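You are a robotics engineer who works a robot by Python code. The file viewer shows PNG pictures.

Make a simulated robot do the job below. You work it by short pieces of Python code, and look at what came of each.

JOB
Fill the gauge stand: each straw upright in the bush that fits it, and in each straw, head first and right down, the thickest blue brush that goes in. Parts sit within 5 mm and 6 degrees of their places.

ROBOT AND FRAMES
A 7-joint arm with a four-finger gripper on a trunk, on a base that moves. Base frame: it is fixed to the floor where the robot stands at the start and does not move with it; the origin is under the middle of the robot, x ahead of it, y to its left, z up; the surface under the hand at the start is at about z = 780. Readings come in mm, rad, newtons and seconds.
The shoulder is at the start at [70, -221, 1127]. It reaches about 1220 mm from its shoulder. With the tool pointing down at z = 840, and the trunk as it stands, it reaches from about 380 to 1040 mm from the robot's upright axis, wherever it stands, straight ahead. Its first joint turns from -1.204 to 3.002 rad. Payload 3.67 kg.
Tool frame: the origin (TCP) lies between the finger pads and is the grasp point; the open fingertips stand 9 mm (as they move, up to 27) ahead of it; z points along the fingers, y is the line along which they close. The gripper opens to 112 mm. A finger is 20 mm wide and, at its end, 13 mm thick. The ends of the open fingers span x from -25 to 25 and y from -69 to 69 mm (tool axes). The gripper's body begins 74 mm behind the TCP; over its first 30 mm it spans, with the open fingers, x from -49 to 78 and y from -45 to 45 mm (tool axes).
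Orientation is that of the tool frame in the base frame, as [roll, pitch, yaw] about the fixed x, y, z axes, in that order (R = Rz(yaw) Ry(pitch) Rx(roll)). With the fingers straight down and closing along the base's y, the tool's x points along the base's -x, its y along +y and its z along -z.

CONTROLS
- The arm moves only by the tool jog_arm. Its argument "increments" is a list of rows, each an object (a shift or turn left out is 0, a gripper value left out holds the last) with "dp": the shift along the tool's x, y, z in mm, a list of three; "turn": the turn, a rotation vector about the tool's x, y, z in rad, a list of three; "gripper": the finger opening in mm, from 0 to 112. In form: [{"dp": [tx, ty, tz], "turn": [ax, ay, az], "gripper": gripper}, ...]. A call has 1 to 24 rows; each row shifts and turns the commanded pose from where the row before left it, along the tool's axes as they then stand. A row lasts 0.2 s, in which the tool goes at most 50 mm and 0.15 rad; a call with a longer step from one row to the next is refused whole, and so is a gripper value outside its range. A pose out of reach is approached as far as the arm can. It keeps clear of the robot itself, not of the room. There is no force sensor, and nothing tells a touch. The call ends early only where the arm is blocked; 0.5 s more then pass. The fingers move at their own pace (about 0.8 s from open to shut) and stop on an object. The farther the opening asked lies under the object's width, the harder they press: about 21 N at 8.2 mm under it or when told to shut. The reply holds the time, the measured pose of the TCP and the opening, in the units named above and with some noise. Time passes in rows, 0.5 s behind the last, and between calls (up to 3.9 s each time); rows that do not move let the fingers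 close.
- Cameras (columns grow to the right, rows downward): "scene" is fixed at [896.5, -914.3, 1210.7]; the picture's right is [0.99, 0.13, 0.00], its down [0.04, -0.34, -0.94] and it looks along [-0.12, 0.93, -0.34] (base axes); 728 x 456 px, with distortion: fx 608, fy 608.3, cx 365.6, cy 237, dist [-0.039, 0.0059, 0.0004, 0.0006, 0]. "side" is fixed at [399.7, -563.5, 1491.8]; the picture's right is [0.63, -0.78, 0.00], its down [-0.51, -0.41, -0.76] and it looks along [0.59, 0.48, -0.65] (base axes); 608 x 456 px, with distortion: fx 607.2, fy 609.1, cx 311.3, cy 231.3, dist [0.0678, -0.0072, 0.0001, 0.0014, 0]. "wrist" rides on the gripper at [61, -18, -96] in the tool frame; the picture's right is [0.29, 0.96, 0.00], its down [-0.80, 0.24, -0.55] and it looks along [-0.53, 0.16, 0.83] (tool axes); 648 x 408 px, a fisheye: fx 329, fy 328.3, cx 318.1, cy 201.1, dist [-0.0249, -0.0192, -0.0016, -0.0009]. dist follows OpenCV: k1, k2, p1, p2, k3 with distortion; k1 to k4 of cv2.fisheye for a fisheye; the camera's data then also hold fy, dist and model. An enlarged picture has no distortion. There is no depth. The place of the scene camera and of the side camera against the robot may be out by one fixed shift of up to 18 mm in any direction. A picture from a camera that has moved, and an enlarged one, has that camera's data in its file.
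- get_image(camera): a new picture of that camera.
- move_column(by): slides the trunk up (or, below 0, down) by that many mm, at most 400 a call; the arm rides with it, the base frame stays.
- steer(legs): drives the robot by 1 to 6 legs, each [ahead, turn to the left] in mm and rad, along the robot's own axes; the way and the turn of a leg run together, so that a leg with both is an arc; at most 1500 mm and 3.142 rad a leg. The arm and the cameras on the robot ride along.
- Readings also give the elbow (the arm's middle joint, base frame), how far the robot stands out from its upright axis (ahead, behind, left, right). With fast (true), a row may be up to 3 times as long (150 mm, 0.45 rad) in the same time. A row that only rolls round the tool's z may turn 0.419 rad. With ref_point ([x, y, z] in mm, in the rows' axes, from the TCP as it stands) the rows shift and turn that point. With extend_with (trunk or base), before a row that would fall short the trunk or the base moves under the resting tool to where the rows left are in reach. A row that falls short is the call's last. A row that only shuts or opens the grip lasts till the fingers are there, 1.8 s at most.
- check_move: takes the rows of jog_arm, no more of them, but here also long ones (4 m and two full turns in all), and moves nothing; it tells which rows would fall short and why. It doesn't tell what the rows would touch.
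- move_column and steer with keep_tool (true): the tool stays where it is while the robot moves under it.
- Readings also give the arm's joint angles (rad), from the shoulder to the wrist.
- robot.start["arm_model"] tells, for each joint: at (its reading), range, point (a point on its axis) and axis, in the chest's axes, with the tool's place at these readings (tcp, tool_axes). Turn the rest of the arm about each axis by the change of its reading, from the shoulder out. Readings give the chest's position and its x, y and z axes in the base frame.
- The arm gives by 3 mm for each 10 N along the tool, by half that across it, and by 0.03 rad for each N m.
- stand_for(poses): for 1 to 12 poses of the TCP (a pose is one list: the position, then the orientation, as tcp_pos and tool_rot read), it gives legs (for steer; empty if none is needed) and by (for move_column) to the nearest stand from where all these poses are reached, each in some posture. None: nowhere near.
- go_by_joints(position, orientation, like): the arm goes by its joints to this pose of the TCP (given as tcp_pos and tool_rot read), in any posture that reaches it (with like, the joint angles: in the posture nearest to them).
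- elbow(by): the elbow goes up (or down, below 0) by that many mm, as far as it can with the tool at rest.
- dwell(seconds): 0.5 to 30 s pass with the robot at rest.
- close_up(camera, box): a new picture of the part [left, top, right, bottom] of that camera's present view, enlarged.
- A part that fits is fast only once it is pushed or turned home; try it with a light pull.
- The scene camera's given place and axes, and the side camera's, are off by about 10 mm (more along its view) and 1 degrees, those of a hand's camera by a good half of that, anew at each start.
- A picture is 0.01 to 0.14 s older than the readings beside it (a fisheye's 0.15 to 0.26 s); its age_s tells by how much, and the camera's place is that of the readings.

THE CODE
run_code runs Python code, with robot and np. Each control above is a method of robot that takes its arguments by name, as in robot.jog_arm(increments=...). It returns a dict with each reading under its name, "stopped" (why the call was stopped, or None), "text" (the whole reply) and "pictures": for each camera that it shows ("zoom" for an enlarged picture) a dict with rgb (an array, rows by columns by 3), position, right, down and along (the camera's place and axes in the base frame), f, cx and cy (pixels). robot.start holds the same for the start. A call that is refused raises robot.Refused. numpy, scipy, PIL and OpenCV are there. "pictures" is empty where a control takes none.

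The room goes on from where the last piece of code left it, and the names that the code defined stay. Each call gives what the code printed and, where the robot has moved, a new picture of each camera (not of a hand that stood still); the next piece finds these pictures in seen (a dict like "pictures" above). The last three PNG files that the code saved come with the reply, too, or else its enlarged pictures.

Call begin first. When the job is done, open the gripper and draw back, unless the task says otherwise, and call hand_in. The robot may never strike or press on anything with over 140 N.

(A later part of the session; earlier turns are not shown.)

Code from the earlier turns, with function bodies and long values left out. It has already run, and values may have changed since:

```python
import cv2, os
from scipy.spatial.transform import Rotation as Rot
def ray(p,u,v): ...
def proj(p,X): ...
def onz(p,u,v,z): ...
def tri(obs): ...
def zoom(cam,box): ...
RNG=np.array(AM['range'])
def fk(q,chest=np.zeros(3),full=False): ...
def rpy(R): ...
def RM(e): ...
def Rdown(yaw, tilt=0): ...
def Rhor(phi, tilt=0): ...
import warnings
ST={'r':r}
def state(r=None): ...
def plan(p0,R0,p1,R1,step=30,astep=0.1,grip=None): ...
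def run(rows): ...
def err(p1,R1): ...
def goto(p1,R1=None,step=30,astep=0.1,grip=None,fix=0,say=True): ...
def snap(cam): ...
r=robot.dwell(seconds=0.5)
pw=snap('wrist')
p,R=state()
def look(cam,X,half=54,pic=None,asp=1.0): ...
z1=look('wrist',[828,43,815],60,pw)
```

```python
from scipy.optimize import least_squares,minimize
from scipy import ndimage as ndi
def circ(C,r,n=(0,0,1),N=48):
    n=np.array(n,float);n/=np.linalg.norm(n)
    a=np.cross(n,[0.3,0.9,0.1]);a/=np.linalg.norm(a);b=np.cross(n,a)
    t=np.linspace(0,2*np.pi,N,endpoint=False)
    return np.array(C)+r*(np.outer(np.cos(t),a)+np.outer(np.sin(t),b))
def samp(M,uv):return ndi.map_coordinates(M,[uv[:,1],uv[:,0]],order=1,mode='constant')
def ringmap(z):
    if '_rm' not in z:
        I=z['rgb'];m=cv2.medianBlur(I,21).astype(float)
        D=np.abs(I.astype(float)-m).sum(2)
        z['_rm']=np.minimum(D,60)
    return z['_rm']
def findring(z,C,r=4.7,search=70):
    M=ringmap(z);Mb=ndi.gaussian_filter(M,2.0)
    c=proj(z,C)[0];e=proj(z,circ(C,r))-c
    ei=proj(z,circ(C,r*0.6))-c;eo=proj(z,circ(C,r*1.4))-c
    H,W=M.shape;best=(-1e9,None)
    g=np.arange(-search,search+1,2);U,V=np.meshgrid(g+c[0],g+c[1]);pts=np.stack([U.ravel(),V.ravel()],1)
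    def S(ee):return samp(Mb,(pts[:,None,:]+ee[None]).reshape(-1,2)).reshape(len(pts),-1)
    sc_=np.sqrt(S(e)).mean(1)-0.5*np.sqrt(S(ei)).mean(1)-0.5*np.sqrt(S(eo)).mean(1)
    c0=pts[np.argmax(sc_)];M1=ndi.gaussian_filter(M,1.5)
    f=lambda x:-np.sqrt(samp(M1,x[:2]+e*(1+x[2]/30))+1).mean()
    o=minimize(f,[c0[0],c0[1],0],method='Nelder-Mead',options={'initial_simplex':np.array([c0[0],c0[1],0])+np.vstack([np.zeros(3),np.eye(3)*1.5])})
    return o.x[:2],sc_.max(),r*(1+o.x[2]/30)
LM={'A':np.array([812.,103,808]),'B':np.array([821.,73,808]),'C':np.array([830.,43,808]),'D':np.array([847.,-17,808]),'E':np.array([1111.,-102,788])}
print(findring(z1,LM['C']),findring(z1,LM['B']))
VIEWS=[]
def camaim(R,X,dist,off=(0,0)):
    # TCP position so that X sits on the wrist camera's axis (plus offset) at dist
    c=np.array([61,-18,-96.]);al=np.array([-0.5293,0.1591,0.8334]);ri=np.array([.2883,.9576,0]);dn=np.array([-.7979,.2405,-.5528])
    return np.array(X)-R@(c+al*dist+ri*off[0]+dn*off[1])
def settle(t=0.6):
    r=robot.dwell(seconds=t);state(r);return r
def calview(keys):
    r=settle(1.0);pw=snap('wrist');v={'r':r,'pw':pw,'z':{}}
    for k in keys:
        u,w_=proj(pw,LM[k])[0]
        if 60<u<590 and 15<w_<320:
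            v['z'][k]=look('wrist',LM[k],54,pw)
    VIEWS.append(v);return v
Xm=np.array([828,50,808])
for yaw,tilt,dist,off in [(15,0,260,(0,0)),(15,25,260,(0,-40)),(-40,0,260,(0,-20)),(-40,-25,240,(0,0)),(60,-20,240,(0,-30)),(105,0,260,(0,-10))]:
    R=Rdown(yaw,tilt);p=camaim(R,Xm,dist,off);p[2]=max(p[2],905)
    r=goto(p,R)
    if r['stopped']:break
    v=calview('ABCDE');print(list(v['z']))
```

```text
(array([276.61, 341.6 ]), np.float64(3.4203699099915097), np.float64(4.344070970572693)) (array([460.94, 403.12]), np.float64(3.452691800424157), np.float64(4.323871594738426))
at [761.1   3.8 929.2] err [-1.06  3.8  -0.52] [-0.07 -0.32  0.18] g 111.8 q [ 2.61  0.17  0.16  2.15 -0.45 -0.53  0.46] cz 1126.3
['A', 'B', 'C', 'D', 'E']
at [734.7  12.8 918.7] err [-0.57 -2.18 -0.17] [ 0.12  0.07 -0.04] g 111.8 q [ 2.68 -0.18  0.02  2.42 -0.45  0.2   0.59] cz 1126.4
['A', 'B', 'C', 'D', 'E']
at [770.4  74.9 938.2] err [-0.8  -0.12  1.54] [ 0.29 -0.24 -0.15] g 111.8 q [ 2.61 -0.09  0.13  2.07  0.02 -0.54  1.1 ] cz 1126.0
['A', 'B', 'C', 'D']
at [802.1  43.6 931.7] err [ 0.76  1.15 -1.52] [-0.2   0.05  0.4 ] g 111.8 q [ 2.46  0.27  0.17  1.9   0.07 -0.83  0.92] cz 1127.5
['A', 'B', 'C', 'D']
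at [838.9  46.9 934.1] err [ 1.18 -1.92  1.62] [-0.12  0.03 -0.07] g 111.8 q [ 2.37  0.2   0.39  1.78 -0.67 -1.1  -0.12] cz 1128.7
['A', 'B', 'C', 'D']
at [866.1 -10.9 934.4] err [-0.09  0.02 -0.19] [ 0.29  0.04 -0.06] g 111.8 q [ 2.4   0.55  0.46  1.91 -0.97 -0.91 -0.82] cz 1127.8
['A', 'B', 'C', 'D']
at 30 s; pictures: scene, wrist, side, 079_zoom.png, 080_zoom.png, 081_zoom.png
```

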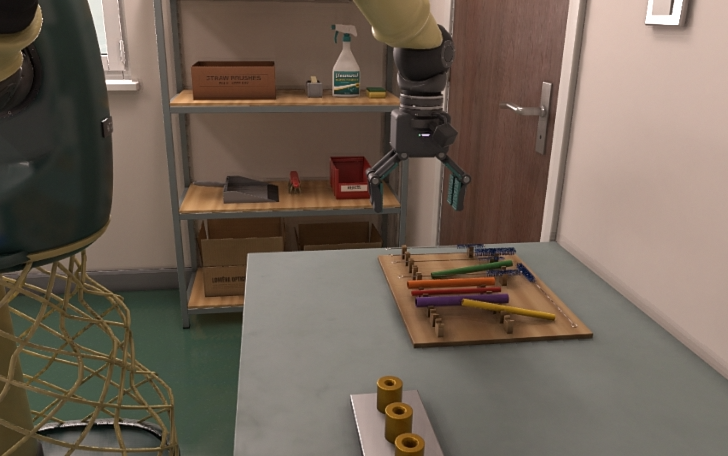

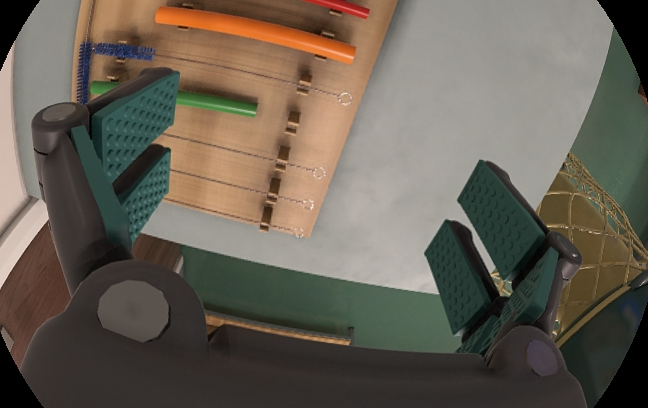

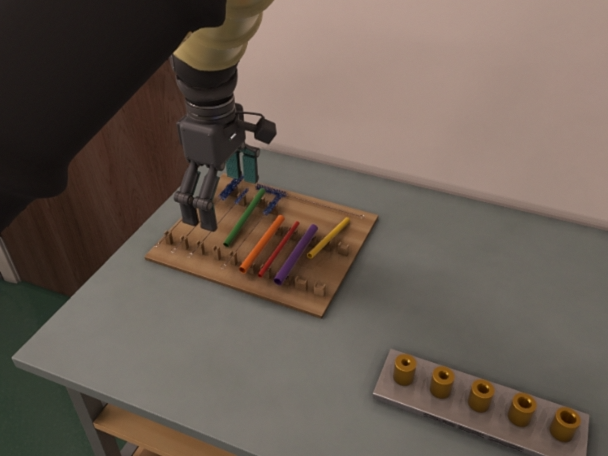

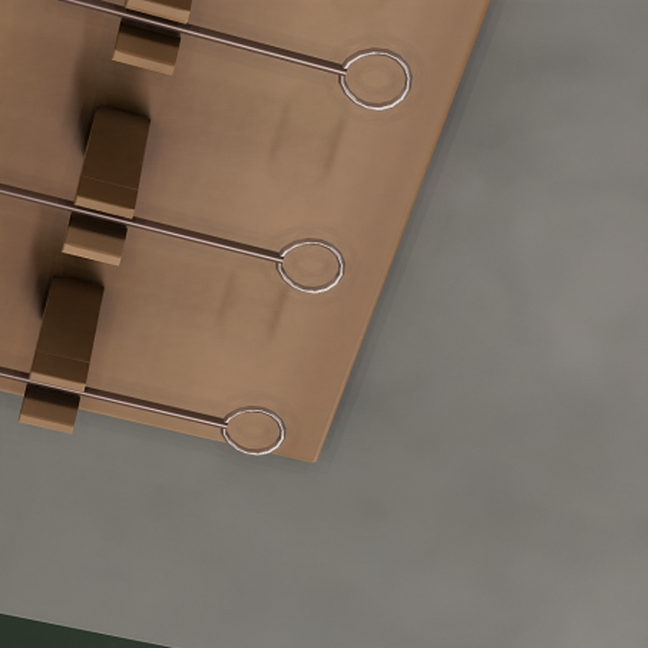

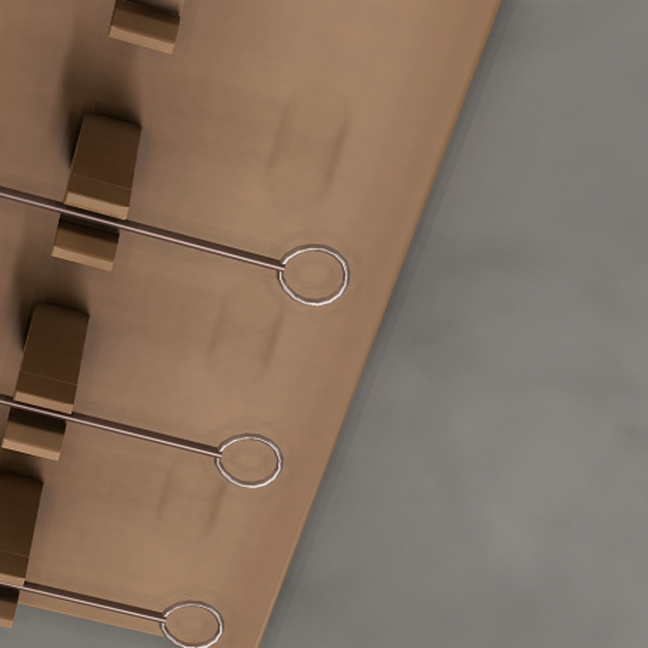

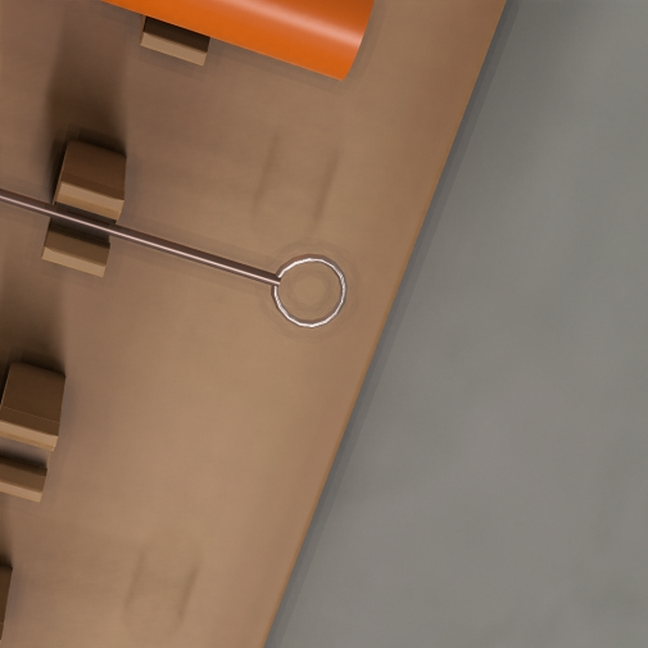

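```python
print(ST['r']['elbow'])
def camR(p):return np.array([p['right'],p['down'],p['along']],float).T
OBS=[]
for i,v in enumerate(VIEWS):
    p=np.array(v['r']['tcp_pos']);R=RM(v['r']['tool_rot'])
    pf,Rf=fk(v['r']['joint angles']);Rc=np.array(v['r']['chest axes']).T
    pf=Rc@pf+v['r']['chest position']
    print(i,R.T@(v['pw']['position']-p),'base',v['pw']['position']-p-R@[61,-18,-96],'fk-tcp',pf-p)
    for k,z in v['z'].items():
        uv,s,rr=findring(z,LM[k],4.4,search=90)
        print('   ',k,uv,round(s,2),round(rr,2))
        if s>1.8:OBS.append((i,k,z,uv))
def ba(OBS,mode,ret=False):
    keys=sorted({o[1] for o in OBS})
    def res(x):
        dR=Rot.from_rotvec(x[3:6]/1000).as_matrix();out=[]
        for i,k,z,uv in OBS:
            v=VIEWS[i];R=RM(v['r']['tool_rot']);X=x[6+3*keys.index(k):9+3*keys.index(k)]
            c=(z['position'] if mode=='cam' else np.array(v['r']['tcp_pos'])+R@[61,-18,-96])+R@x[:3]
            Rc=camR(z)@dR;d=Rc@np.array([(uv[0]-z['cx'])/z['f'],(uv[1]-z['cy'])/z['f'],1]);d/=np.linalg.norm(d)
            e=X-c;out.append(e-d*(e@d))
        return np.concatenate(out+[x[:3]/50,x[3:6]/100])
    o=least_squares(res,np.concatenate([np.zeros(6)]+[LM[k] for k in keys]),loss='soft_l1')
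    e=res(o.x)[:-6].reshape(-1,3)
    print(mode,o.x[:6],'rms',np.sqrt((e**2).sum(1).mean()))
    for j,k in enumerate(keys):print(k,o.x[6+3*j:9+3*j])
    for i in sorted({o[0] for o in OBS}):print(i,np.mean([e[j] for j,o_ in enumerate(OBS) if o_[0]==i],0),np.std([e[j] for j,o_ in enumerate(OBS) if o_[0]==i],0))
    return o.x
xa=ba(OBS,'cam');xb=ba(OBS,'tcp')
```

```text
[632.2, -325.1, 1436.2]
0 [ 59.15 -17.44 -95.65] base [ 1.64  1.02 -0.36] fk-tcp [ 1.25  0.78 -0.56]
    A [298.73 303.06] 3.79 4.21
    B [313.45 300.94] 3.36 4.25
    C [321.37 295.23] 3.41 4.31
    D [346.84 298.1 ] 3.81 4.29
    E [313. 320.] 0.61 0.0
1 [ 62.91 -17.53 -94.77] base [-1.29  0.14 -1.92] fk-tcp [ 1.28 -0.15 -0.95]
    A [303.87 297.66] 3.32 4.3
    B [317.5  294.33] 3.99 4.3
    C [333.62 285.74] 4.0 4.25
    D [360.05 300.86] 4.23 4.24
    E [420.43 399.51] 0.57 4.33
2 [ 61.24 -18.84 -96.27] base [-0.72 -0.5   0.28] fk-tcp [ 0.96  0.02 -0.87]
    A [325.63 320.02] 3.28 4.33
    B [335.36 305.34] 3.47 4.33
    C [344.62 294.42] 3.59 4.29
    D [351.66 280.85] 4.1 4.26
3 [ 61.   -16.81 -94.21] base [ 0.2   1.41 -1.62] fk-tcp [0.54 1.27 0.82]
    A [338.54 323.11] 4.25 4.33
    B [348.71 305.22] 3.97 4.3
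    C [348.23 289.58] 3.52 4.28
    D [363.66 262.46] 3.26 4.26
4 [ 60.66 -19.09 -95.17] base [ 0.96 -0.51 -0.9 ] fk-tcp [0.59 0.21 2.53]
    A [289.87 280.26] 4.66 4.32
    B [299.86 285.91] 4.32 4.32
    C [316.05 291.79] 3.29 4.29
    D [346.66 319.87] 3.2 4.32
5 [ 61.01 -18.89 -94.87] base [ 0.86  0.22 -1.14] fk-tcp [0.84 0.02 1.68]
    A [309.88 263.82] 4.47 4.33
    B [310.43 264.94] 4.75 4.31
    C [313.39 274.27] 4.74 4.33
    D [309.11 290.4 ] 4.53 4.4
cam [-9.9   1.29  5.51 -0.73  2.6  -9.39] rms 0.5170030685072771
A [816.48 102.24 806.31]
B [824.53  72.94 806.56]
C [832.54  43.73 806.68]
D [848.62 -14.63 806.88]
0 [-0.5   0.22 -0.2 ] [0.08 0.06 0.1 ]
1 [ 0.31 -0.14  0.22] [0.05 0.16 0.06]
2 [ 0.    0.39 -0.1 ] [0.06 0.13 0.07]
3 [ 0.18 -0.66  0.02] [0.1  0.11 0.16]
4 [-0.37 -0.07  0.05] [0.06 0.18 0.04]
5 [ 0.34  0.18 -0.01] [0.1  0.07 0.02]
tcp [ -1.97  -1.96  -2.84 -12.28   3.87  -3.  ] rms 0.6104247471481299
A [815.58 103.86 807.74]
B [823.86  73.21 807.75]
C [832.1   42.62 807.68]
D [848.61 -18.48 807.68]
0 [0.22 0.51 0.28] [0.03 0.1  0.08]
1 [-0.26  0.21 -0.16] [0.08 0.05 0.01]
2 [-0.07 -1.05  0.17] [0.18 0.03 0.11]
3 [-0.22  0.32 -0.06] [0.1  0.2  0.06]
4 [0.1  0.13 0.04] [0.14 0.11 0.04]
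5 [ 0.2  -0.35 -0.23] [0.13 0.07 0.09]
at 30 s; pictures: none, as the robot has not moved
```

```python
r=robot.elbow(by=60);state(r);print(r['elbow'],r['joint angles'],r['stopped'])
for k,X in zip('ABCD',[[816,103,807],[824,73,807],[832,43,807],[848.6,-16.5,807]]):LM[k]=np.array(X,float)
n0=len(VIEWS)
for yaw,tilt,dist,off,Xa in [(105,0,440,(0,-20),[900,20,808]),(15,0,480,(0,20),[930,0,808]),(15,0,380,(60,120),[830,50,808]),(15,0,380,(-30,-150),[830,50,808]),(15,-10,185,(0,-10),[828,58,808]),(15,0,260,(0,-40),[1111,-102,788]),(-40,0,260,(0,-40),[1111,-102,788])]:
    R=Rdown(yaw,tilt);p=camaim(R,Xa,dist,off);p[2]=max(p[2],870)
    r=goto(p,R)
    if r['stopped']:break
    v=calview('ABCDE');print(list(v['z']),r['elbow'])
```

```text
[610.5, -236.3, 1490.6] [2.48, 0.347, 0.251, 1.909, -0.67, -0.735, -1.04] None
at [ 984.6 -118.9 1088.5] err [1.34 0.49 1.25] [ 0.18 -0.22 -0.11] g 111.8 q [ 2.56  0.49  0.25  1.57 -0.61 -1.12 -1.33] cz 1127.5
['A', 'B', 'C', 'D', 'E'] [584.6, -311.9, 1494.2]
at [ 745.3 -113.5 1101.1] err [-0.85 -1.62 -0.12] [-0.2   0.18  0.01] g 111.8 q [ 2.96  0.03 -0.17  2.16  0.01 -0.79 -0.17] cz 1127.5
['A', 'B', 'C', 'D', 'E'] [375.9, -148.5, 1634.8]
at [ 650.9 -131.2  963.9] err [ 1.29  0.24 -1.54] [ 0.19 -0.13 -0.1 ] g 111.8 q [ 2.85  0.06 -0.18  2.45 -0.01 -0.4  -0.18] cz 1127.5
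['A', 'B', 'C', 'D'] [434.2, -146.4, 1615.3]
at [ 798.1   61.9 1110.3] err [-1.99  2.15  1.31] [-0.05  0.05 -0.05] g 111.8 q [ 2.83 -0.12  0.05  1.93  0.13 -0.89  0.01] cz 1126.2
['A', 'B', 'C', 'D', 'E'] [418.4, -46.0, 1607.4]
at [809.9  46.5 876.1] err [ 3.59 -1.73 -0.34] [-0.01 -0.09  0.25] g 111.8 q [ 2.42 -0.1   0.02  1.9   0.12 -0.7  -0.01] cz 1127.3
['A', 'B', 'C', 'D'] [589.9, -12.8, 1494.1]
at [1070.9 -126.1  931.8] err [ 0.48 -0.75 -1.  ] [-0.28  0.04  0.01] g 111.8 q [ 2.26  0.17 -0.14  1.36  0.01 -0.89 -0.23] cz 1127.9
['E'] [674.8, -141.1, 1428.0]
at [1069.5  -85.9  930.6] err [-1.58  2.1   0.2 ] [0.17 0.15 0.08] g 111.8 q [ 2.22 -0.02 -0.31  1.36  0.32 -0.92  0.59] cz 1127.9
['E'] [668.8, -51.4, 1417.1]
at 56 s; pictures: scene, wrist, side, 121_zoom.png, 125_zoom.png, 129_zoom.png
```

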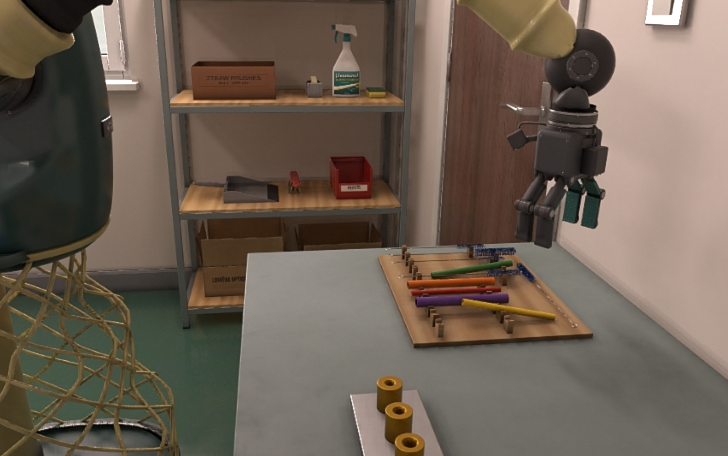

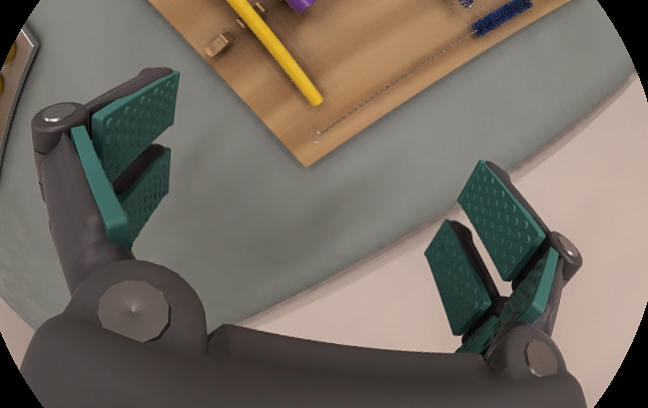

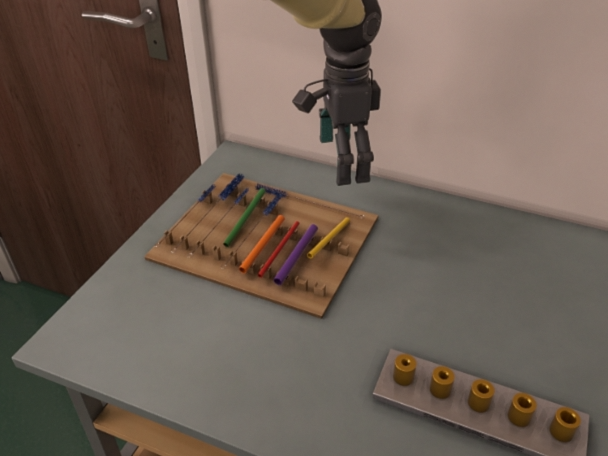

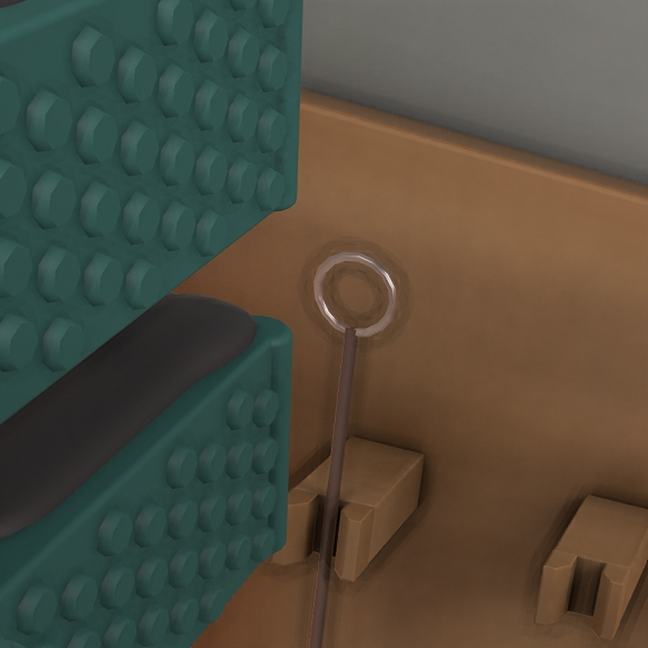

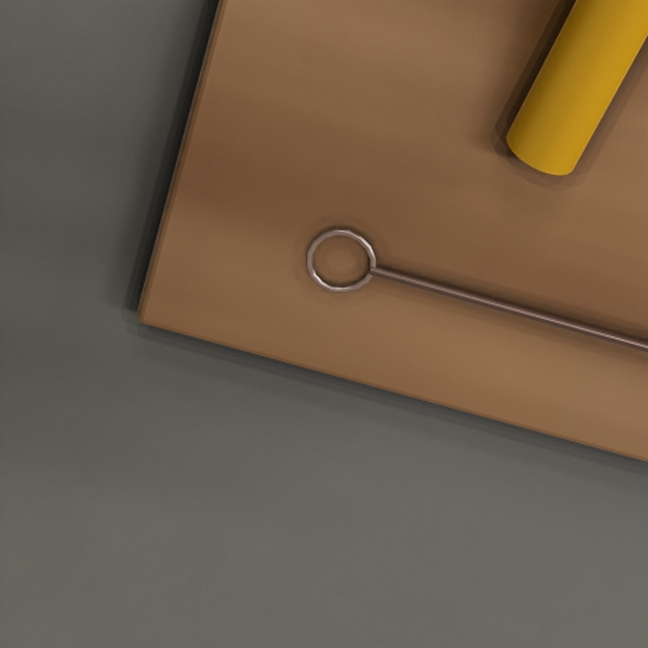

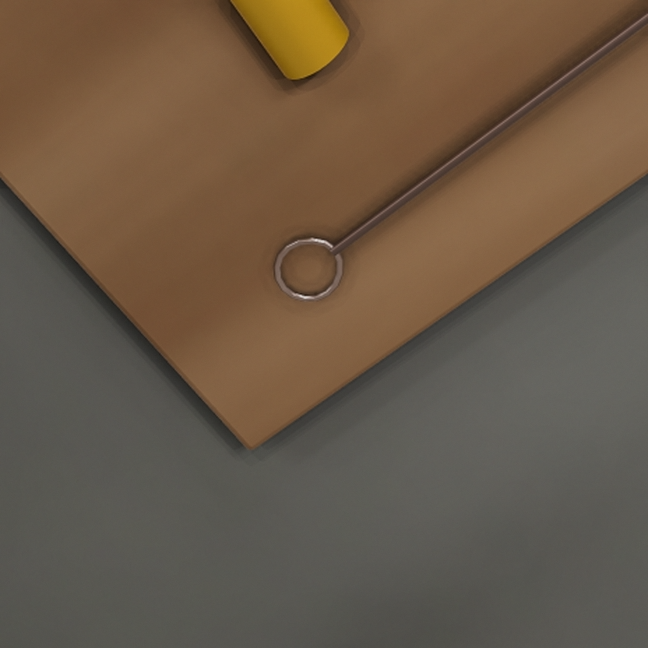

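```python
r=goto([900,-250,1000],Rdown(-20))
for i,v in enumerate(VIEWS):
    if i<n0:continue
    for k,z in v['z'].items():
        uv,s,rr=findring(z,LM[k],4.3,search=76)
        print(i,'   ',k,uv,round(s,2),round(rr,2))
        if s>1.8 and abs(rr-4.3)<0.3:OBS.append((i,k,z,uv))
xa=ba(OBS,'cam');xb=ba(OBS,'tcp')
```

```text
at [ 898.6 -247.1  998. ] err [ 1.4 -2.9  2. ] [ 0.09  0.15 -0.08] g 111.8 q [ 2.6   0.15 -0.39  1.84  0.12 -0.74  0.12] cz 1126.5
6     A [318.92 284.87] 2.79 4.28
6     B [316.43 282.9 ] 3.36 4.26
6     C [315.97 285.84] 3.5 4.26
6     D [316.62 297.19] 3.87 4.27
6     E [367.45 188.14] 3.74 4.25
7     A [309.99 305.63] 2.73 4.24
7     B [315.25 308.34] 2.75 4.22
7     C [319.13 308.89] 2.89 4.23
7     D [327.65 301.57] 2.63 4.26
7     E [363.77 264.79] 2.14 4.19
8     A [300.61 270.76] 1.83 4.05
8     B [304.86 273.49] 2.39 4.26
8     C [313.74 278.85] 2.89 4.25
8     D [332.15 278.45] 3.37 4.26
9     A [324.53 323.26] 3.37 4.32
9     B [334.97 321.22] 3.24 4.28
9     C [343.97 324.33] 2.92 4.31
9     D [365.49 340.43] 2.6 4.28
9     E [419.47 368.38] 0.63 4.69
10     A [316.3  277.79] 4.38 4.24
10     B [322.   272.05] 3.92 4.36
10     C [331.86 276.77] 4.15 4.29
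10     D [354.58 293.89] 4.17 4.33
11     E [339.7  258.62] 4.94 4.13
12     E [308.72 266.89] 4.91 4.24
cam [-6.69  1.68  2.09 -4.91 -3.08 -2.57] rms 0.6586471906714908
A [816.98 103.43 806.23]
B [824.9   73.52 806.46]
C [832.84  43.65 806.53]
D [848.74 -15.99 806.66]
E [1107.8  -103.29  785.79]
0 [-0.68  0.07 -0.35] [0.08 0.03 0.09]
1 [ 0.61 -0.19  0.52] [0.01 0.12 0.12]
2 [ 0.1   0.51 -0.08] [0.02 0.12 0.12]
3 [ 0.11 -0.45  0.01] [0.03 0.11 0.09]
4 [0.22 0.21 0.05] [0.06 0.19 0.05]
5 [ 0.74  0.02 -0.2 ] [0.09 0.1  0.02]
6 [-0.78 -0.07  0.31] [0.34 0.1  0.16]
7 [ 0.11 -0.06  0.08] [0.16 0.16 0.16]
8 [ 0.08 -0.46 -0.34] [0.07 0.09 0.08]
9 [-0.23 -0.22 -0.05] [0.01 0.06 0.01]
10 [-0.13  0.67  0.09] [0.1  0.09 0.13]
11 [ 0.04 -0.6  -0.12] [0. 0. 0.]
12 [-0.34  1.04 -0.31] [0. 0. 0.]
tcp [-6.65  0.62  1.92 -5.82 -0.69 -2.25] rms 0.8834024966950452
A [816.3  102.65 808.4 ]
B [824.24  72.87 808.5 ]
C [832.19  43.11 808.46]
D [848.11 -16.35 808.41]
E [1106.81 -103.7   787.8 ]
0 [0.44 1.04 0.58] [0.05 0.1  0.19]
1 [-0.49  0.13 -0.46] [0.04 0.06 0.02]
2 [-0.1  -0.57  0.07] [0.08 0.03 0.07]
3 [-0.1   0.78  0.03] [0.09 0.05 0.14]
4 [ 0.02 -0.56 -0.02] [0.12 0.22 0.1 ]
5 [ 0.37 -0.14 -0.16] [0.05 0.12 0.02]
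6 [-0.92  0.22  0.53] [0.4  0.08 0.27]
7 [-0.28 -0.45 -0.17] [0.36 0.38 0.25]
8 [ 0.07 -0.71 -0.55] [0.08 0.05 0.07]
9 [0.21 0.2  0.05] [0.02 0.04 0.02]
10 [1.16 0.04 0.35] [0.03 0.04 0.09]
11 [ 0.2 -0.3  0. ] [0. 0. 0.]
12 [-0.48  1.42 -0.43] [0. 0. 0.]
at 58 s; pictures: scene, wrist, side
```

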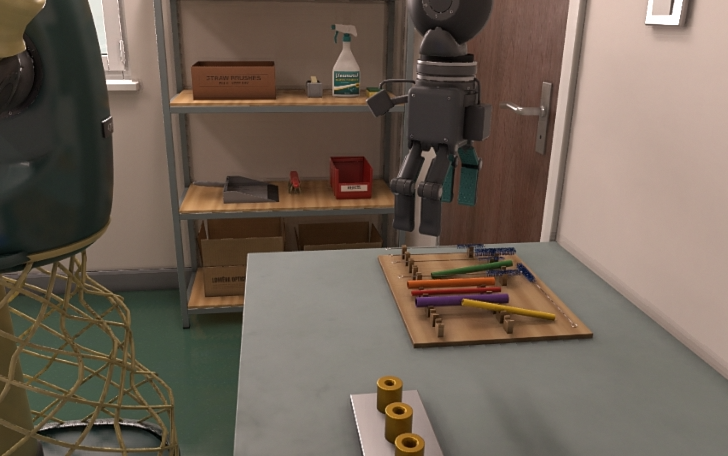

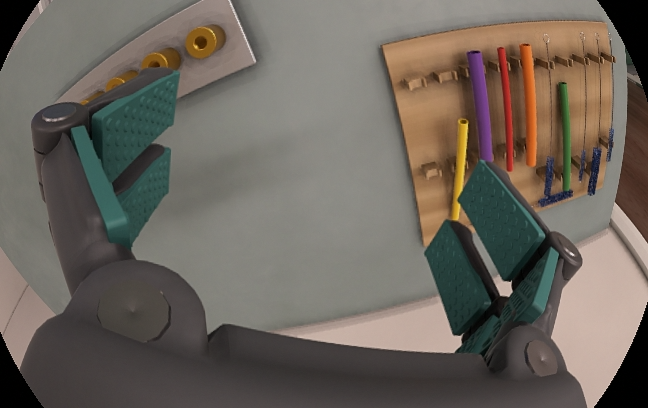

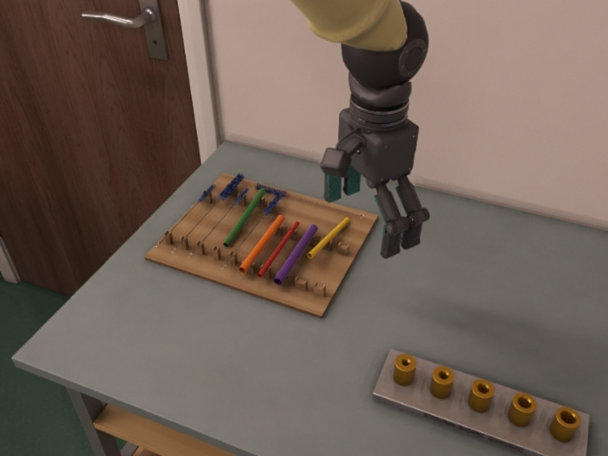

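```python
def srcs(v):
    r=v['r'];R=RM(r['tool_rot']);c=R@[61,-18,-96]
    pf,Rf=fk(r['joint angles']);Rc=np.array(r['chest axes']).T
    return np.array([v['pw']['position'],np.array(r['tcp_pos'])+c,Rc@pf+r['chest position']+c])
def ba2(OBS,w):
    keys=sorted({o[1] for o in OBS});S=[srcs(v) for v in VIEWS]
    def res(x):
        dR=Rot.from_rotvec(x[3:6]/1000).as_matrix();out=[]
        for i,k,z,uv in OBS:
            v=VIEWS[i];R=RM(v['r']['tool_rot']);X=x[6+3*keys.index(k):9+3*keys.index(k)]
            c=np.array(w)@S[i]+R@x[:3]
            d=camR(z)@dR@np.array([(uv[0]-z['cx'])/z['f'],(uv[1]-z['cy'])/z['f'],1]);d/=np.linalg.norm(d)
            e=X-c;out.append(e-d*(e@d))
        return np.concatenate(out+[x[:3]/50,x[3:6]/100])
    o=least_squares(res,np.concatenate([np.zeros(6)]+[LM[k] for k in keys]))
    e=res(o.x)[:-6].reshape(-1,3)
    print(w,o.x[:9],'rms',np.sqrt((e**2).sum(1).mean()));return o.x
for w_ in [(1,0,0),(0,1,0),(0,0,1),(.5,.5,0),(.67,.33,0),(.34,.33,.33),(.5,.25,.25)]:ba2(OBS,w_)
for i,k in enumerate('12345'):LM[k]=np.array([853+13.5*i,-351-48*i,822.])
n1=len(VIEWS)
R=Rdown(15,-10);p=camaim(R,LM['3'],280,(0,0));r=goto(p,R)
v=calview('12345');print(list(v['z']),r['elbow'])
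```

```text
(1, 0, 0) [ -6.65   1.65   2.13  -5.09  -2.96  -2.64 816.97 103.44 806.21] rms 0.6574795404732842
(0, 1, 0) [ -6.66   0.65   1.78  -5.62  -0.69  -2.14 816.31 102.72 808.33] rms 0.8806006305197709
(0, 0, 1) [ -5.06   0.46   1.21 -10.32  -2.42   2.55 816.83 103.41 808.92] rms 0.7640075212854898
(0.5, 0.5, 0) [ -6.66   1.15   1.95  -5.35  -1.83  -2.39 816.64 103.08 807.27] rms 0.5831151169676766
(0.67, 0.33, 0) [ -6.66   1.32   2.02  -5.26  -2.21  -2.47 816.76 103.2  806.91] rms 0.5587080959410404
(0.34, 0.33, 0.33) [ -6.13   0.93   1.71  -7.    -2.03  -0.76 816.71 103.19 807.81] rms 0.5485510550712147
(0.5, 0.25, 0.25) [ -6.26   1.1    1.81  -6.53  -2.26  -1.21 816.77 103.25 807.42] rms 0.507659881669309
at [ 827.9 -490.6  975. ] err [-0.94  1.9  -2.59] [-0.05 -0.16  0.26] g 111.8 q [ 2.69  0.48 -0.58  1.75 -0.28 -0.9  -0.52] cz 1126.6
['1', '2', '3', '4', '5'] [530.9, -353.3, 1518.1]
at 61 s; pictures: scene, wrist, side, 138_zoom.png, 139_zoom.png, 140_zoom.png
```

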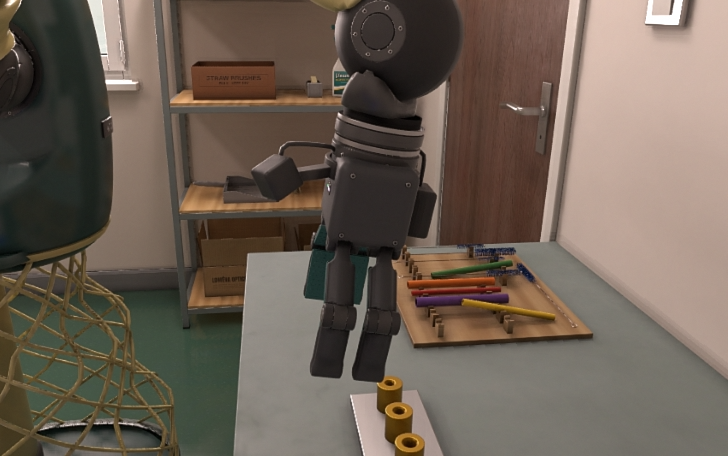

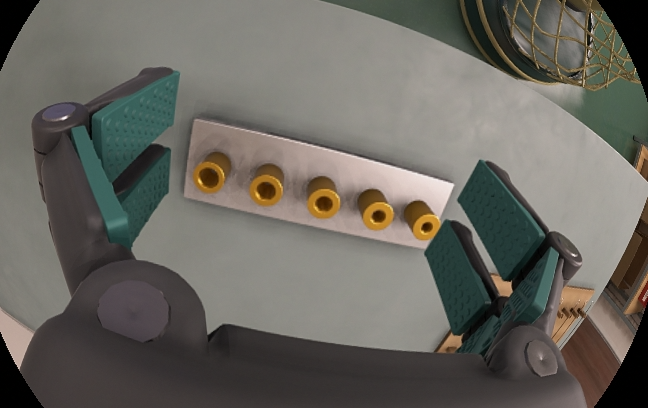

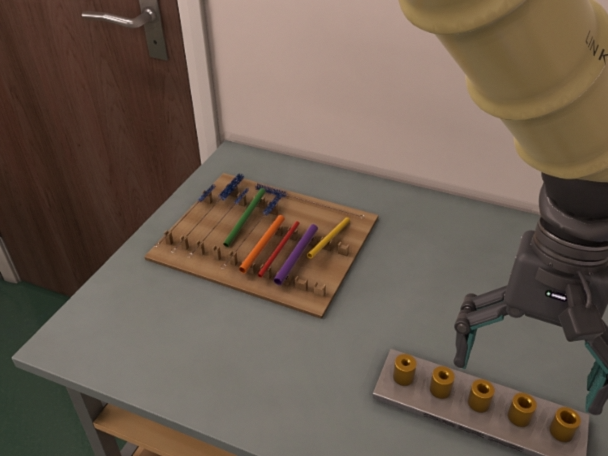

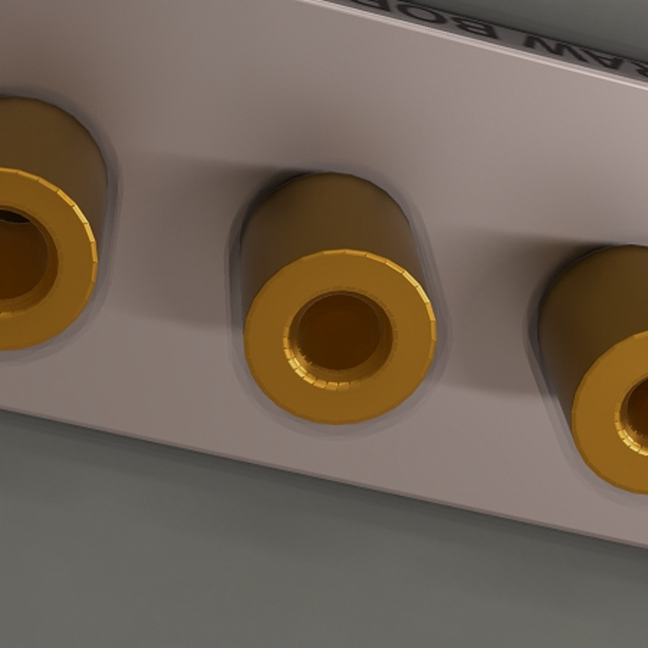

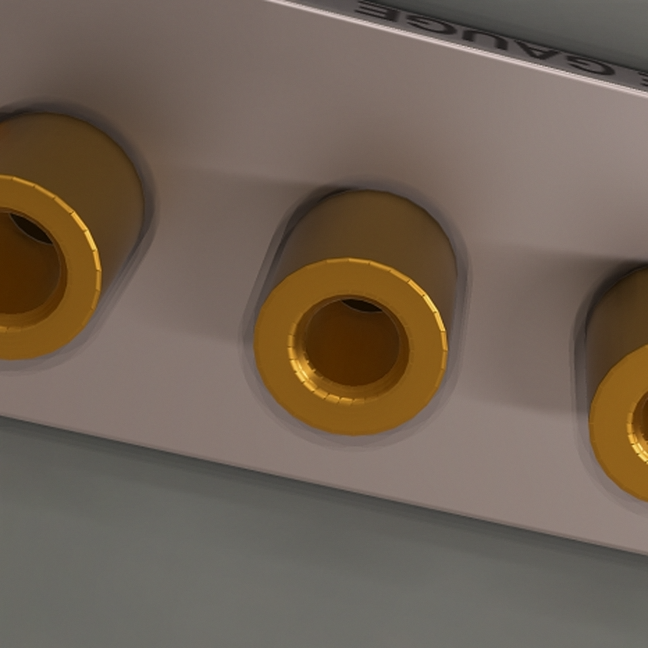

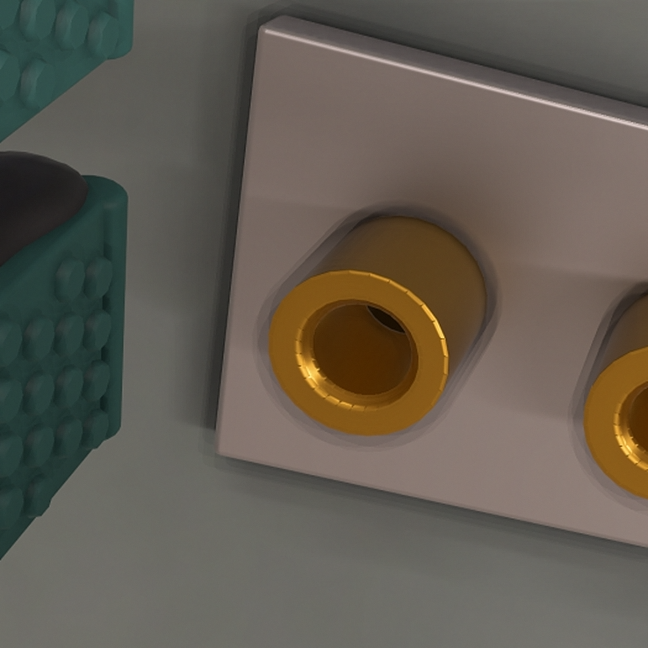

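```python
rr_=ST['r'];CH=np.array(rr_['chest position']);RC=np.array(rr_['chest axes']).T
def ik(p,R,q0,wel=0.02):
    def f(q):
        pf,Rf,pts=fk(q,full=True);pf=RC@pf+CH;Rf=RC@Rf
        return np.concatenate([(pf-p),300*Rot.from_matrix(Rf@R.T).as_rotvec(),[wel*(pts[3][2]-530)],0.3*(q-q0)])
    q0=np.clip(q0,RNG[:,0]+.02,RNG[:,1]-.02)
    o=least_squares(f,q0,bounds=(RNG[:,0]+.01,RNG[:,1]-.01))
    return o.x,np.linalg.norm(f(o.x)[:6]),RC@fk(o.x,full=True)[2][3]+CH
for phi in [15,-10,-30,-50,-74]:
    for P_ in [[853,-351,900],[907,-543,900],[853,-351,1150],[907,-543,1150]]:
        best=[ik(np.array(P_),Rhor(phi),np.array([2.3,0.3,-0.3,2.2,0,1.2,s])) for s in(-2.5,2.5)]
        print(phi,P_,[(b[0],round(b[1],1)) for b in best if b[1]<2],best[0][2])
```

```text
15 [853, -351, 900] [(array([ 2.19,  0.46, -0.6 ,  2.21, -0.69,  1.79, -2.99]), np.float64(0.2)), (array([ 2.44,  0.79, -0.52,  2.21, -0.89,  1.49,  2.99]), np.float64(0.1))] [ 690.46 -297.53 1365.94]
15 [907, -543, 900] [(array([ 2.43,  0.84, -0.71,  1.84, -1.05,  1.44, -2.92]), np.float64(0.1))] [ 581.88 -489.92 1355.48]
15 [853, -351, 1150] [(array([ 2.84,  0.31, -0.78,  2.33, -0.86,  1.32, -2.86]), np.float64(0.0))] [ 461.66 -294.86 1583.05]
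15 [907, -543, 1150] [(array([ 2.8 ,  0.52, -0.95,  1.94, -1.11,  1.29, -2.62]), np.float64(0.0))] [ 483.56 -392.24 1530.42]
-10 [853, -351, 900] [(array([ 2.18,  0.37, -0.44,  2.31, -0.1 ,  1.75, -2.99]), np.float64(0.2)), (array([ 2.3 ,  0.63, -0.35,  2.31, -0.26,  1.7 ,  2.99]), np.float64(0.1))] [ 699.07 -247.5  1372.92]
-10 [907, -543, 900] [(array([ 2.31,  0.67, -0.64,  2.  , -0.44,  1.5 , -2.99]), np.float64(0.1)), (array([ 2.57,  0.93, -0.6 ,  2.  , -0.59,  1.33,  2.99]), np.float64(0.1))] [ 638.18 -407.68 1369.1 ]
-10 [853, -351, 1150] [(array([ 2.78,  0.16, -0.63,  2.44, -0.21,  1.28, -2.99]), np.float64(0.0)), (array([ 2.93,  0.39, -0.54,  2.44, -0.19,  1.22,  2.99]), np.float64(0.0))] [ 476.46 -208.89 1592.76]
-10 [907, -543, 1150] [(array([ 2.8 ,  0.42, -0.85,  2.11, -0.54,  1.14, -2.89]), np.float64(0.0))] [ 483.58 -343.31 1554.66]
-30 [853, -351, 900] [(array([ 2.17,  0.28, -0.31,  2.3 ,  0.39,  1.67, -2.99]), np.float64(0.1)), (array([ 2.25,  0.56, -0.18,  2.3 ,  0.23,  1.77,  2.99]), np.float64(0.2))] [ 703.04 -197.4  1377.92]
-30 [907, -543, 900] [(array([ 2.22,  0.52, -0.55,  2.04,  0.06,  1.47, -2.99]), np.float64(0.1)), (array([ 2.39,  0.77, -0.46,  2.04, -0.07,  1.47,  2.99]), np.float64(0.1))] [ 676.82 -331.11 1369.36]
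-30 [853, -351, 1150] [(array([ 2.67, -0.05, -0.53,  2.42,  0.34,  1.18, -2.99]), np.float64(0.0)), (array([ 2.8 ,  0.2 , -0.41,  2.42,  0.35,  1.28,  2.99]), np.float64(0.0))] [ 499.69  -86.69 1576.85]
-30 [907, -543, 1150] [(array([ 2.67,  0.27, -0.77,  2.15, -0.01,  1.1 , -2.99]), np.float64(0.0)), (array([ 2.85,  0.45, -0.68,  2.15,  0.01,  1.1 ,  2.99]), np.float64(0.0))] [ 528.53 -253.33 1556.23]
-50 [853, -351, 900] [(array([ 2.14,  0.11, -0.26,  2.21,  0.9 ,  1.48, -2.99]), np.float64(0.1)), (array([ 2.2 ,  0.5 , -0.04,  2.21,  0.69,  1.79,  2.99]), np.float64(0.2))] [ 702.24 -104.88 1375.46]
-50 [907, -543, 900] [(array([ 2.13,  0.34, -0.5 ,  2.  ,  0.59,  1.33, -2.99]), np.float64(0.1)), (array([ 2.28,  0.63, -0.34,  2.  ,  0.44,  1.5 ,  2.99]), np.float64(0.1))] [ 709.74 -232.66 1357.37]
-50 [853, -351, 1150] [(array([ 2.48, -0.38, -0.62,  2.33,  0.87,  0.86, -2.99]), np.float64(0.1)), (array([ 2.73,  0.13, -0.28,  2.33,  0.87,  1.32,  2.85]), np.float64(0.0))] [ 515.24   88.82 1497.4 ]
-50 [907, -543, 1150] [(array([ 2.46,  0.03, -0.79,  2.11,  0.53,  0.93, -2.99]), np.float64(0.1)), (array([ 2.7 ,  0.32, -0.58,  2.11,  0.54,  1.14,  2.89]), np.float64(0.0))] [ 591.85 -110.95 1514.94]
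-74 [853, -351, 900] [(array([ 2.16,  0.35, -0.01,  2.03,  1.24,  1.71,  2.99]), np.float64(0.2))] [ 653.03  135.18 1265.57]
-74 [907, -543, 900] [(array([ 2.17,  0.46, -0.29,  1.85,  1.03,  1.44,  2.93]), np.float64(0.1))] [ 716.4    65.92 1141.38]
-74 [853, -351, 1150] [(array([ 2.63,  0.11, -0.19,  2.14,  1.36,  1.47,  2.67]), np.float64(0.0))] [ 554.27  106.16 1452.29]
-74 [907, -543, 1150] [(array([ 1.71, -0.38, -1.47,  1.96,  1.32,  0.09, -2.99]), np.float64(1.8)), (array([ 2.6 ,  0.3 , -0.46,  1.95,  1.09,  1.28,  2.63]), np.float64(0.0))] [ 681.27  120.36 1191.27]
at 61 s; pictures: none, as the robot has not moved
```

```python
for yaw,tilt,dist,off,k in [(15,25,300,(0,-20),'3'),(-35,-25,260,(0,-30),'2'),(-35,-25,260,(0,-30),'4')]:
    R=Rdown(yaw,tilt);p=camaim(R,LM[k],dist,off);p[2]=max(p[2],900)
    r=goto(p,R)
    if r['stopped']:break
    v=calview('12345');print(list(v['z']),r['elbow'])
def simpath(wps,q):
    q=np.array(q)
    for (p0,R0),(p1,R1) in zip(wps[:-1],wps[1:]):
        rv=Rot.from_matrix(R0.T@R1).as_rotvec()
        for t in np.linspace(0.2,1,5):
            R=R0@Rot.from_rotvec(rv*t).as_matrix()
            q,e,el=ik(np.array(p0)*(1-t)+np.array(p1)*t,R,q)
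            print(q,round(e,1),el)
        print()
PHI=15.7
simpath([state(),([850,-250,1080],Rdown(-30,-25)),([850,-250,1080],Rhor(80,25)),([850,-280,1080],Rhor(45,0)),([830,-350,1050],Rhor(PHI)),([907,-543,900],Rhor(PHI))],ST['r']['joint angles'])
```

```text
at [ 747.  -507.1  938. ] err [ 0.42 -1.22 -0.97] [ 0.01 -0.14 -0.23] g 111.8 q [ 2.96  0.55 -0.89  2.12  0.66 -0.29 -1.64] cz 1127.1
['1', '2', '3', '4', '5'] [422.6, -422.8, 1543.9]
at [ 866.1 -418.9  967.2] err [-0.45  0.78  1.47] [-0.02  0.11 -0.21] g 111.8 q [ 2.18  0.12 -0.94  1.56  0.67 -1.42 -0.32] cz 1126.8
['1', '2', '3', '4', '5'] [690.4, -137.5, 1402.7]
at [ 892.2 -512.5  969.5] err [ 0.45 -1.62 -0.83] [-0.06  0.06  0.14] g 111.8 q [ 2.14  0.29 -0.97  1.35  0.62 -1.49 -0.32] cz 1127.0
['1', '2', '3', '4', '5'] [702.1, -221.1, 1370.2]
[ 2.49  0.49 -0.56  1.45  0.06 -1.33  0.11] 0.1 [ 604.72 -336.43 1463.97]
[ 2.53  0.42 -0.53  1.54  0.08 -1.31  0.14] 0.1 [ 590.52 -306.55 1491.72]
[ 2.57  0.35 -0.5   1.61  0.1  -1.3   0.18] 0.0 [ 575.36 -276.19 1515.64]
[ 2.61  0.29 -0.46  1.66  0.12 -1.3   0.22] 0.0 [ 558.9  -247.18 1536.09]
[ 2.65  0.23 -0.4   1.71  0.14 -1.31  0.26] 0.0 [ 541.6  -219.99 1553.29]

[ 2.64  0.27 -0.45  1.7   0.32 -1.37  0.34] 0.0 [ 547.61 -241.57 1545.54]
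[ 2.64  0.31 -0.51  1.72  0.5  -1.4   0.42] 0.0 [ 549.11 -262.02 1540.03]
[ 2.65  0.34 -0.56  1.76  0.69 -1.41  0.5 ] 0.0 [ 546.6  -280.31 1537.  ]
[ 2.66  0.37 -0.6   1.83  0.88 -1.41  0.56] 0.0 [ 541.06 -295.34 1536.38]
[ 2.68  0.38 -0.64  1.91  1.08 -1.38  0.62] 0.0 [ 533.74 -306.24 1537.85]

[ 2.69  0.4  -0.67  1.97  1.22 -1.38  0.56] 0.0 [ 529.5  -314.88 1537.65]
[ 2.7   0.41 -0.69  2.03  1.36 -1.39  0.49] 0.0 [ 527.22 -322.61 1536.26]
[ 2.7   0.42 -0.71  2.08  1.5  -1.41  0.43] 0.0 [ 527.17 -329.38 1533.57]
[ 2.69  0.44 -0.72  2.14  1.65 -1.45  0.37] 0.0 [ 529.6  -334.99 1529.52]
[ 2.68  0.45 -0.71  2.19  1.79 -1.5   0.31] 0.0 [ 534.71 -339.13 1524.07]

[ 2.69  0.45 -0.73  2.23  1.88 -1.48  0.27] 0.0 [ 531.36 -342.87 1524.78]
[ 2.69  0.46 -0.74  2.26  1.97 -1.47  0.23] 0.0 [ 529.22 -346.19 1524.78]
[ 2.69  0.46 -0.75  2.3   2.07 -1.47  0.18] 0.1 [ 528.44 -348.94 1524.05]
[ 2.69  0.47 -0.75  2.33  2.17 -1.47  0.14] 0.1 [ 529.08 -351.08 1522.58]
[ 2.69  0.47 -0.75  2.36  2.27 -1.48  0.11] 0.1 [ 531.16 -352.55 1520.38]

[ 2.64  0.55 -0.76  2.27  2.22 -1.48  0.12] 0.1 [ 547.43 -385.44 1489.82]
[ 2.59  0.63 -0.77  2.17  2.18 -1.48  0.13] 0.1 [ 559.75 -415.78 1458.09]
[ 2.54  0.71 -0.76  2.06  2.14 -1.47  0.16] 0.1 [ 569.05 -443.52 1425.14]
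[ 2.49  0.78 -0.74  1.95  2.11 -1.46  0.19] 0.1 [ 575.95 -468.72 1390.79]
[ 2.43  0.85 -0.71  1.83  2.07 -1.44  0.23] 0.1 [ 580.91 -491.41 1354.76]
at 71 s; pictures: scene, wrist, side, 163_zoom.png, 164_zoom.png, 165_zoom.png
```

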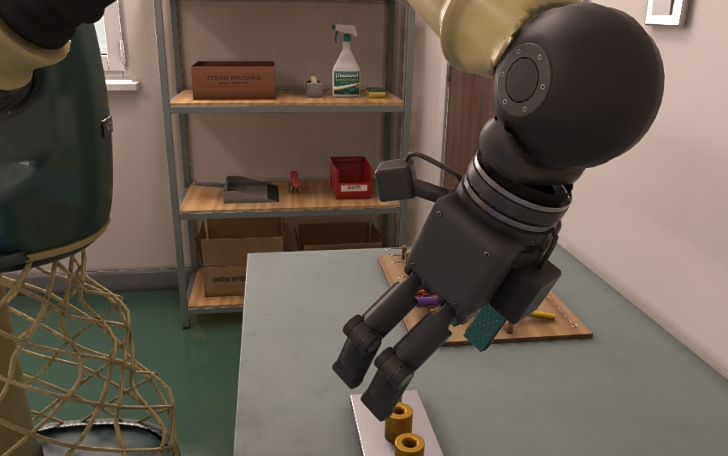

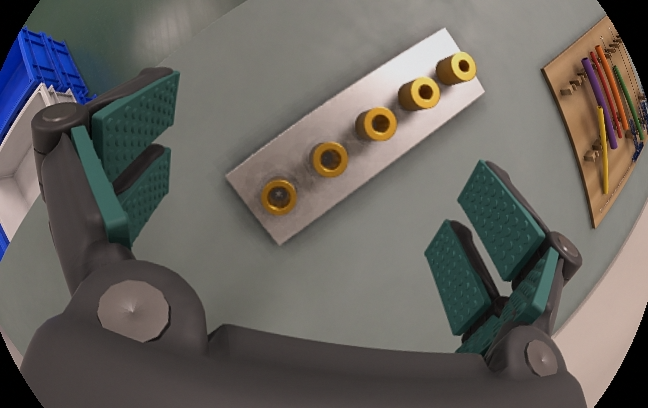

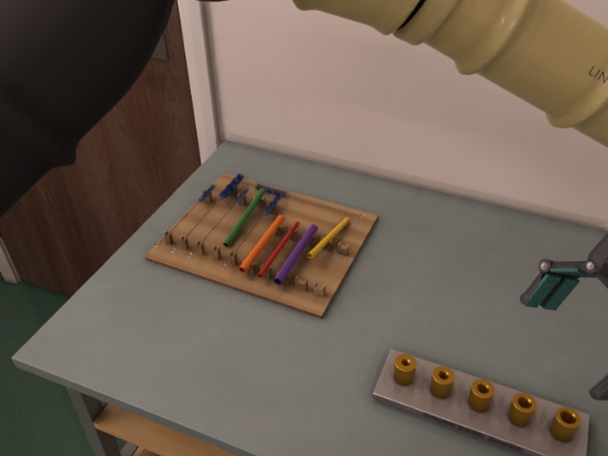

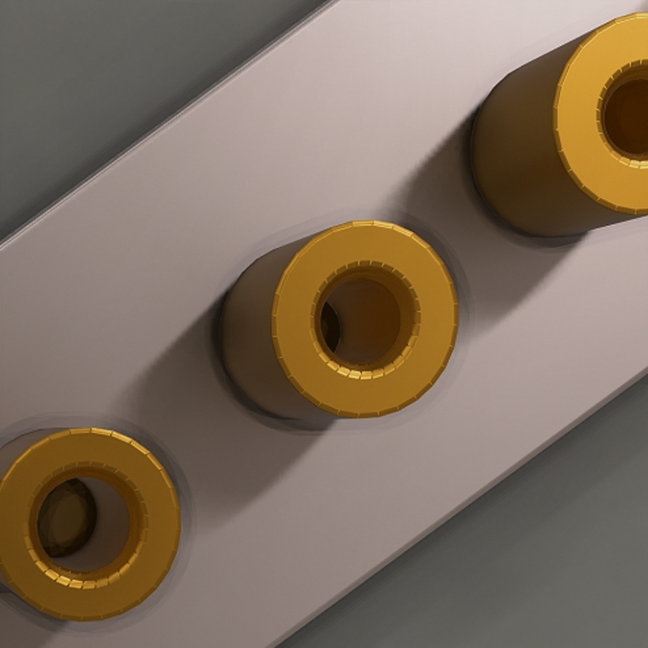

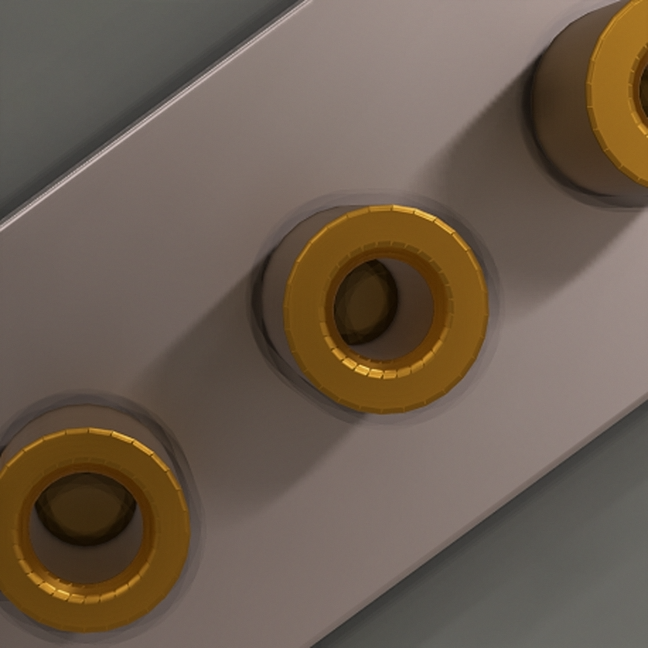

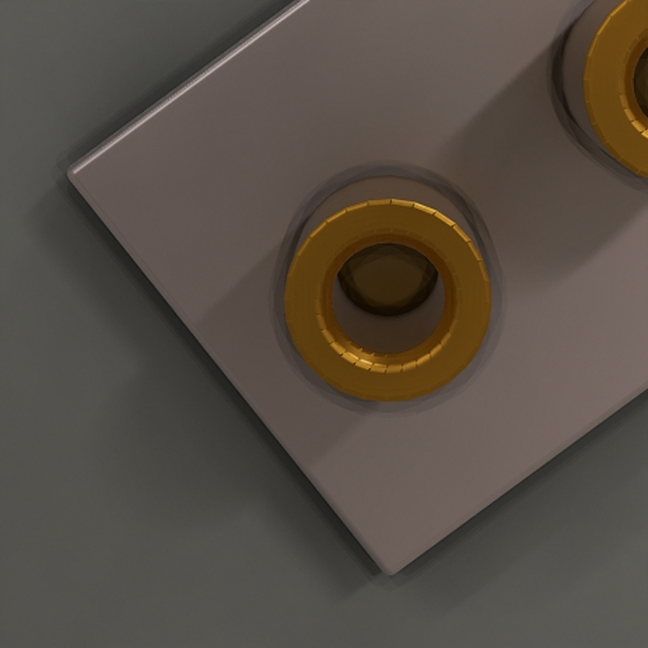

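```python
def path(wps,**k):
    for p,R in wps:
        r=goto(p,R,**k)
        if r['stopped']:raise RuntimeError(r['stopped'])
    return r
r=path([([850,-250,1080],Rdown(-30,-25)),([850,-250,1080],Rhor(80,25)),([850,-280,1080],Rhor(45,0)),([830,-400,1050],Rhor(PHI)),([840,-430,1000],Rhor(PHI))])
v=calview('12345');print(list(v['z']),r['elbow'])
r=goto([810,-440,930],Rhor(PHI))
v=calview('12345');print(list(v['z']),r['elbow'])
```

```text
at [ 851.6 -247.3 1081.8] err [-1.6 -2.7 -1.8] [0.04 0.   0.04] g 111.8 q [ 2.34 -0.18 -0.89  1.7   0.67 -1.54 -0.24] cz 1126.0
at [ 848.8 -251.6 1078.7] err [1.2 1.6 1.3] [ 0.04 -0.24 -0.14] g 111.8 q [ 2.49  0.18 -0.81  1.91  1.26 -1.65  0.51] cz 1125.6
at [ 849.3 -279.7 1080.2] err [ 0.7 -0.3 -0.2] [0.06 0.27 0.52] g 111.8 q [ 2.61  0.38 -0.74  2.19  1.84 -1.59  0.33] cz 1126.5
at [ 830.8 -401.7 1049.3] err [-0.8  1.7  0.7] [ 0.05 -0.15 -0.19] g 111.8 q [ 2.64  0.47 -0.84  2.29  2.2  -1.53  0.21] cz 1126.5
at [ 839.4 -431.1  999.5] err [0.6 1.1 0.5] [ 0.03 -0.03 -0.42] g 111.8 q [ 2.56  0.57 -0.82  2.2   2.18 -1.57  0.18] cz 1127.2
[] [575.1, -386.2, 1464.8]
at [ 809.8 -438.   927.6] err [ 0.2 -2.   2.4] [-0.08  0.14 -0.03] g 111.8 q [ 2.44  0.69 -0.78  2.19  2.15 -1.65  0.07] cz 1127.0
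['1', '2', '3', '4', '5'] [601.2, -431.1, 1406.1]
at 87 s; pictures: scene, wrist, side, 179_zoom.png, 180_zoom.png, 181_zoom.png
```

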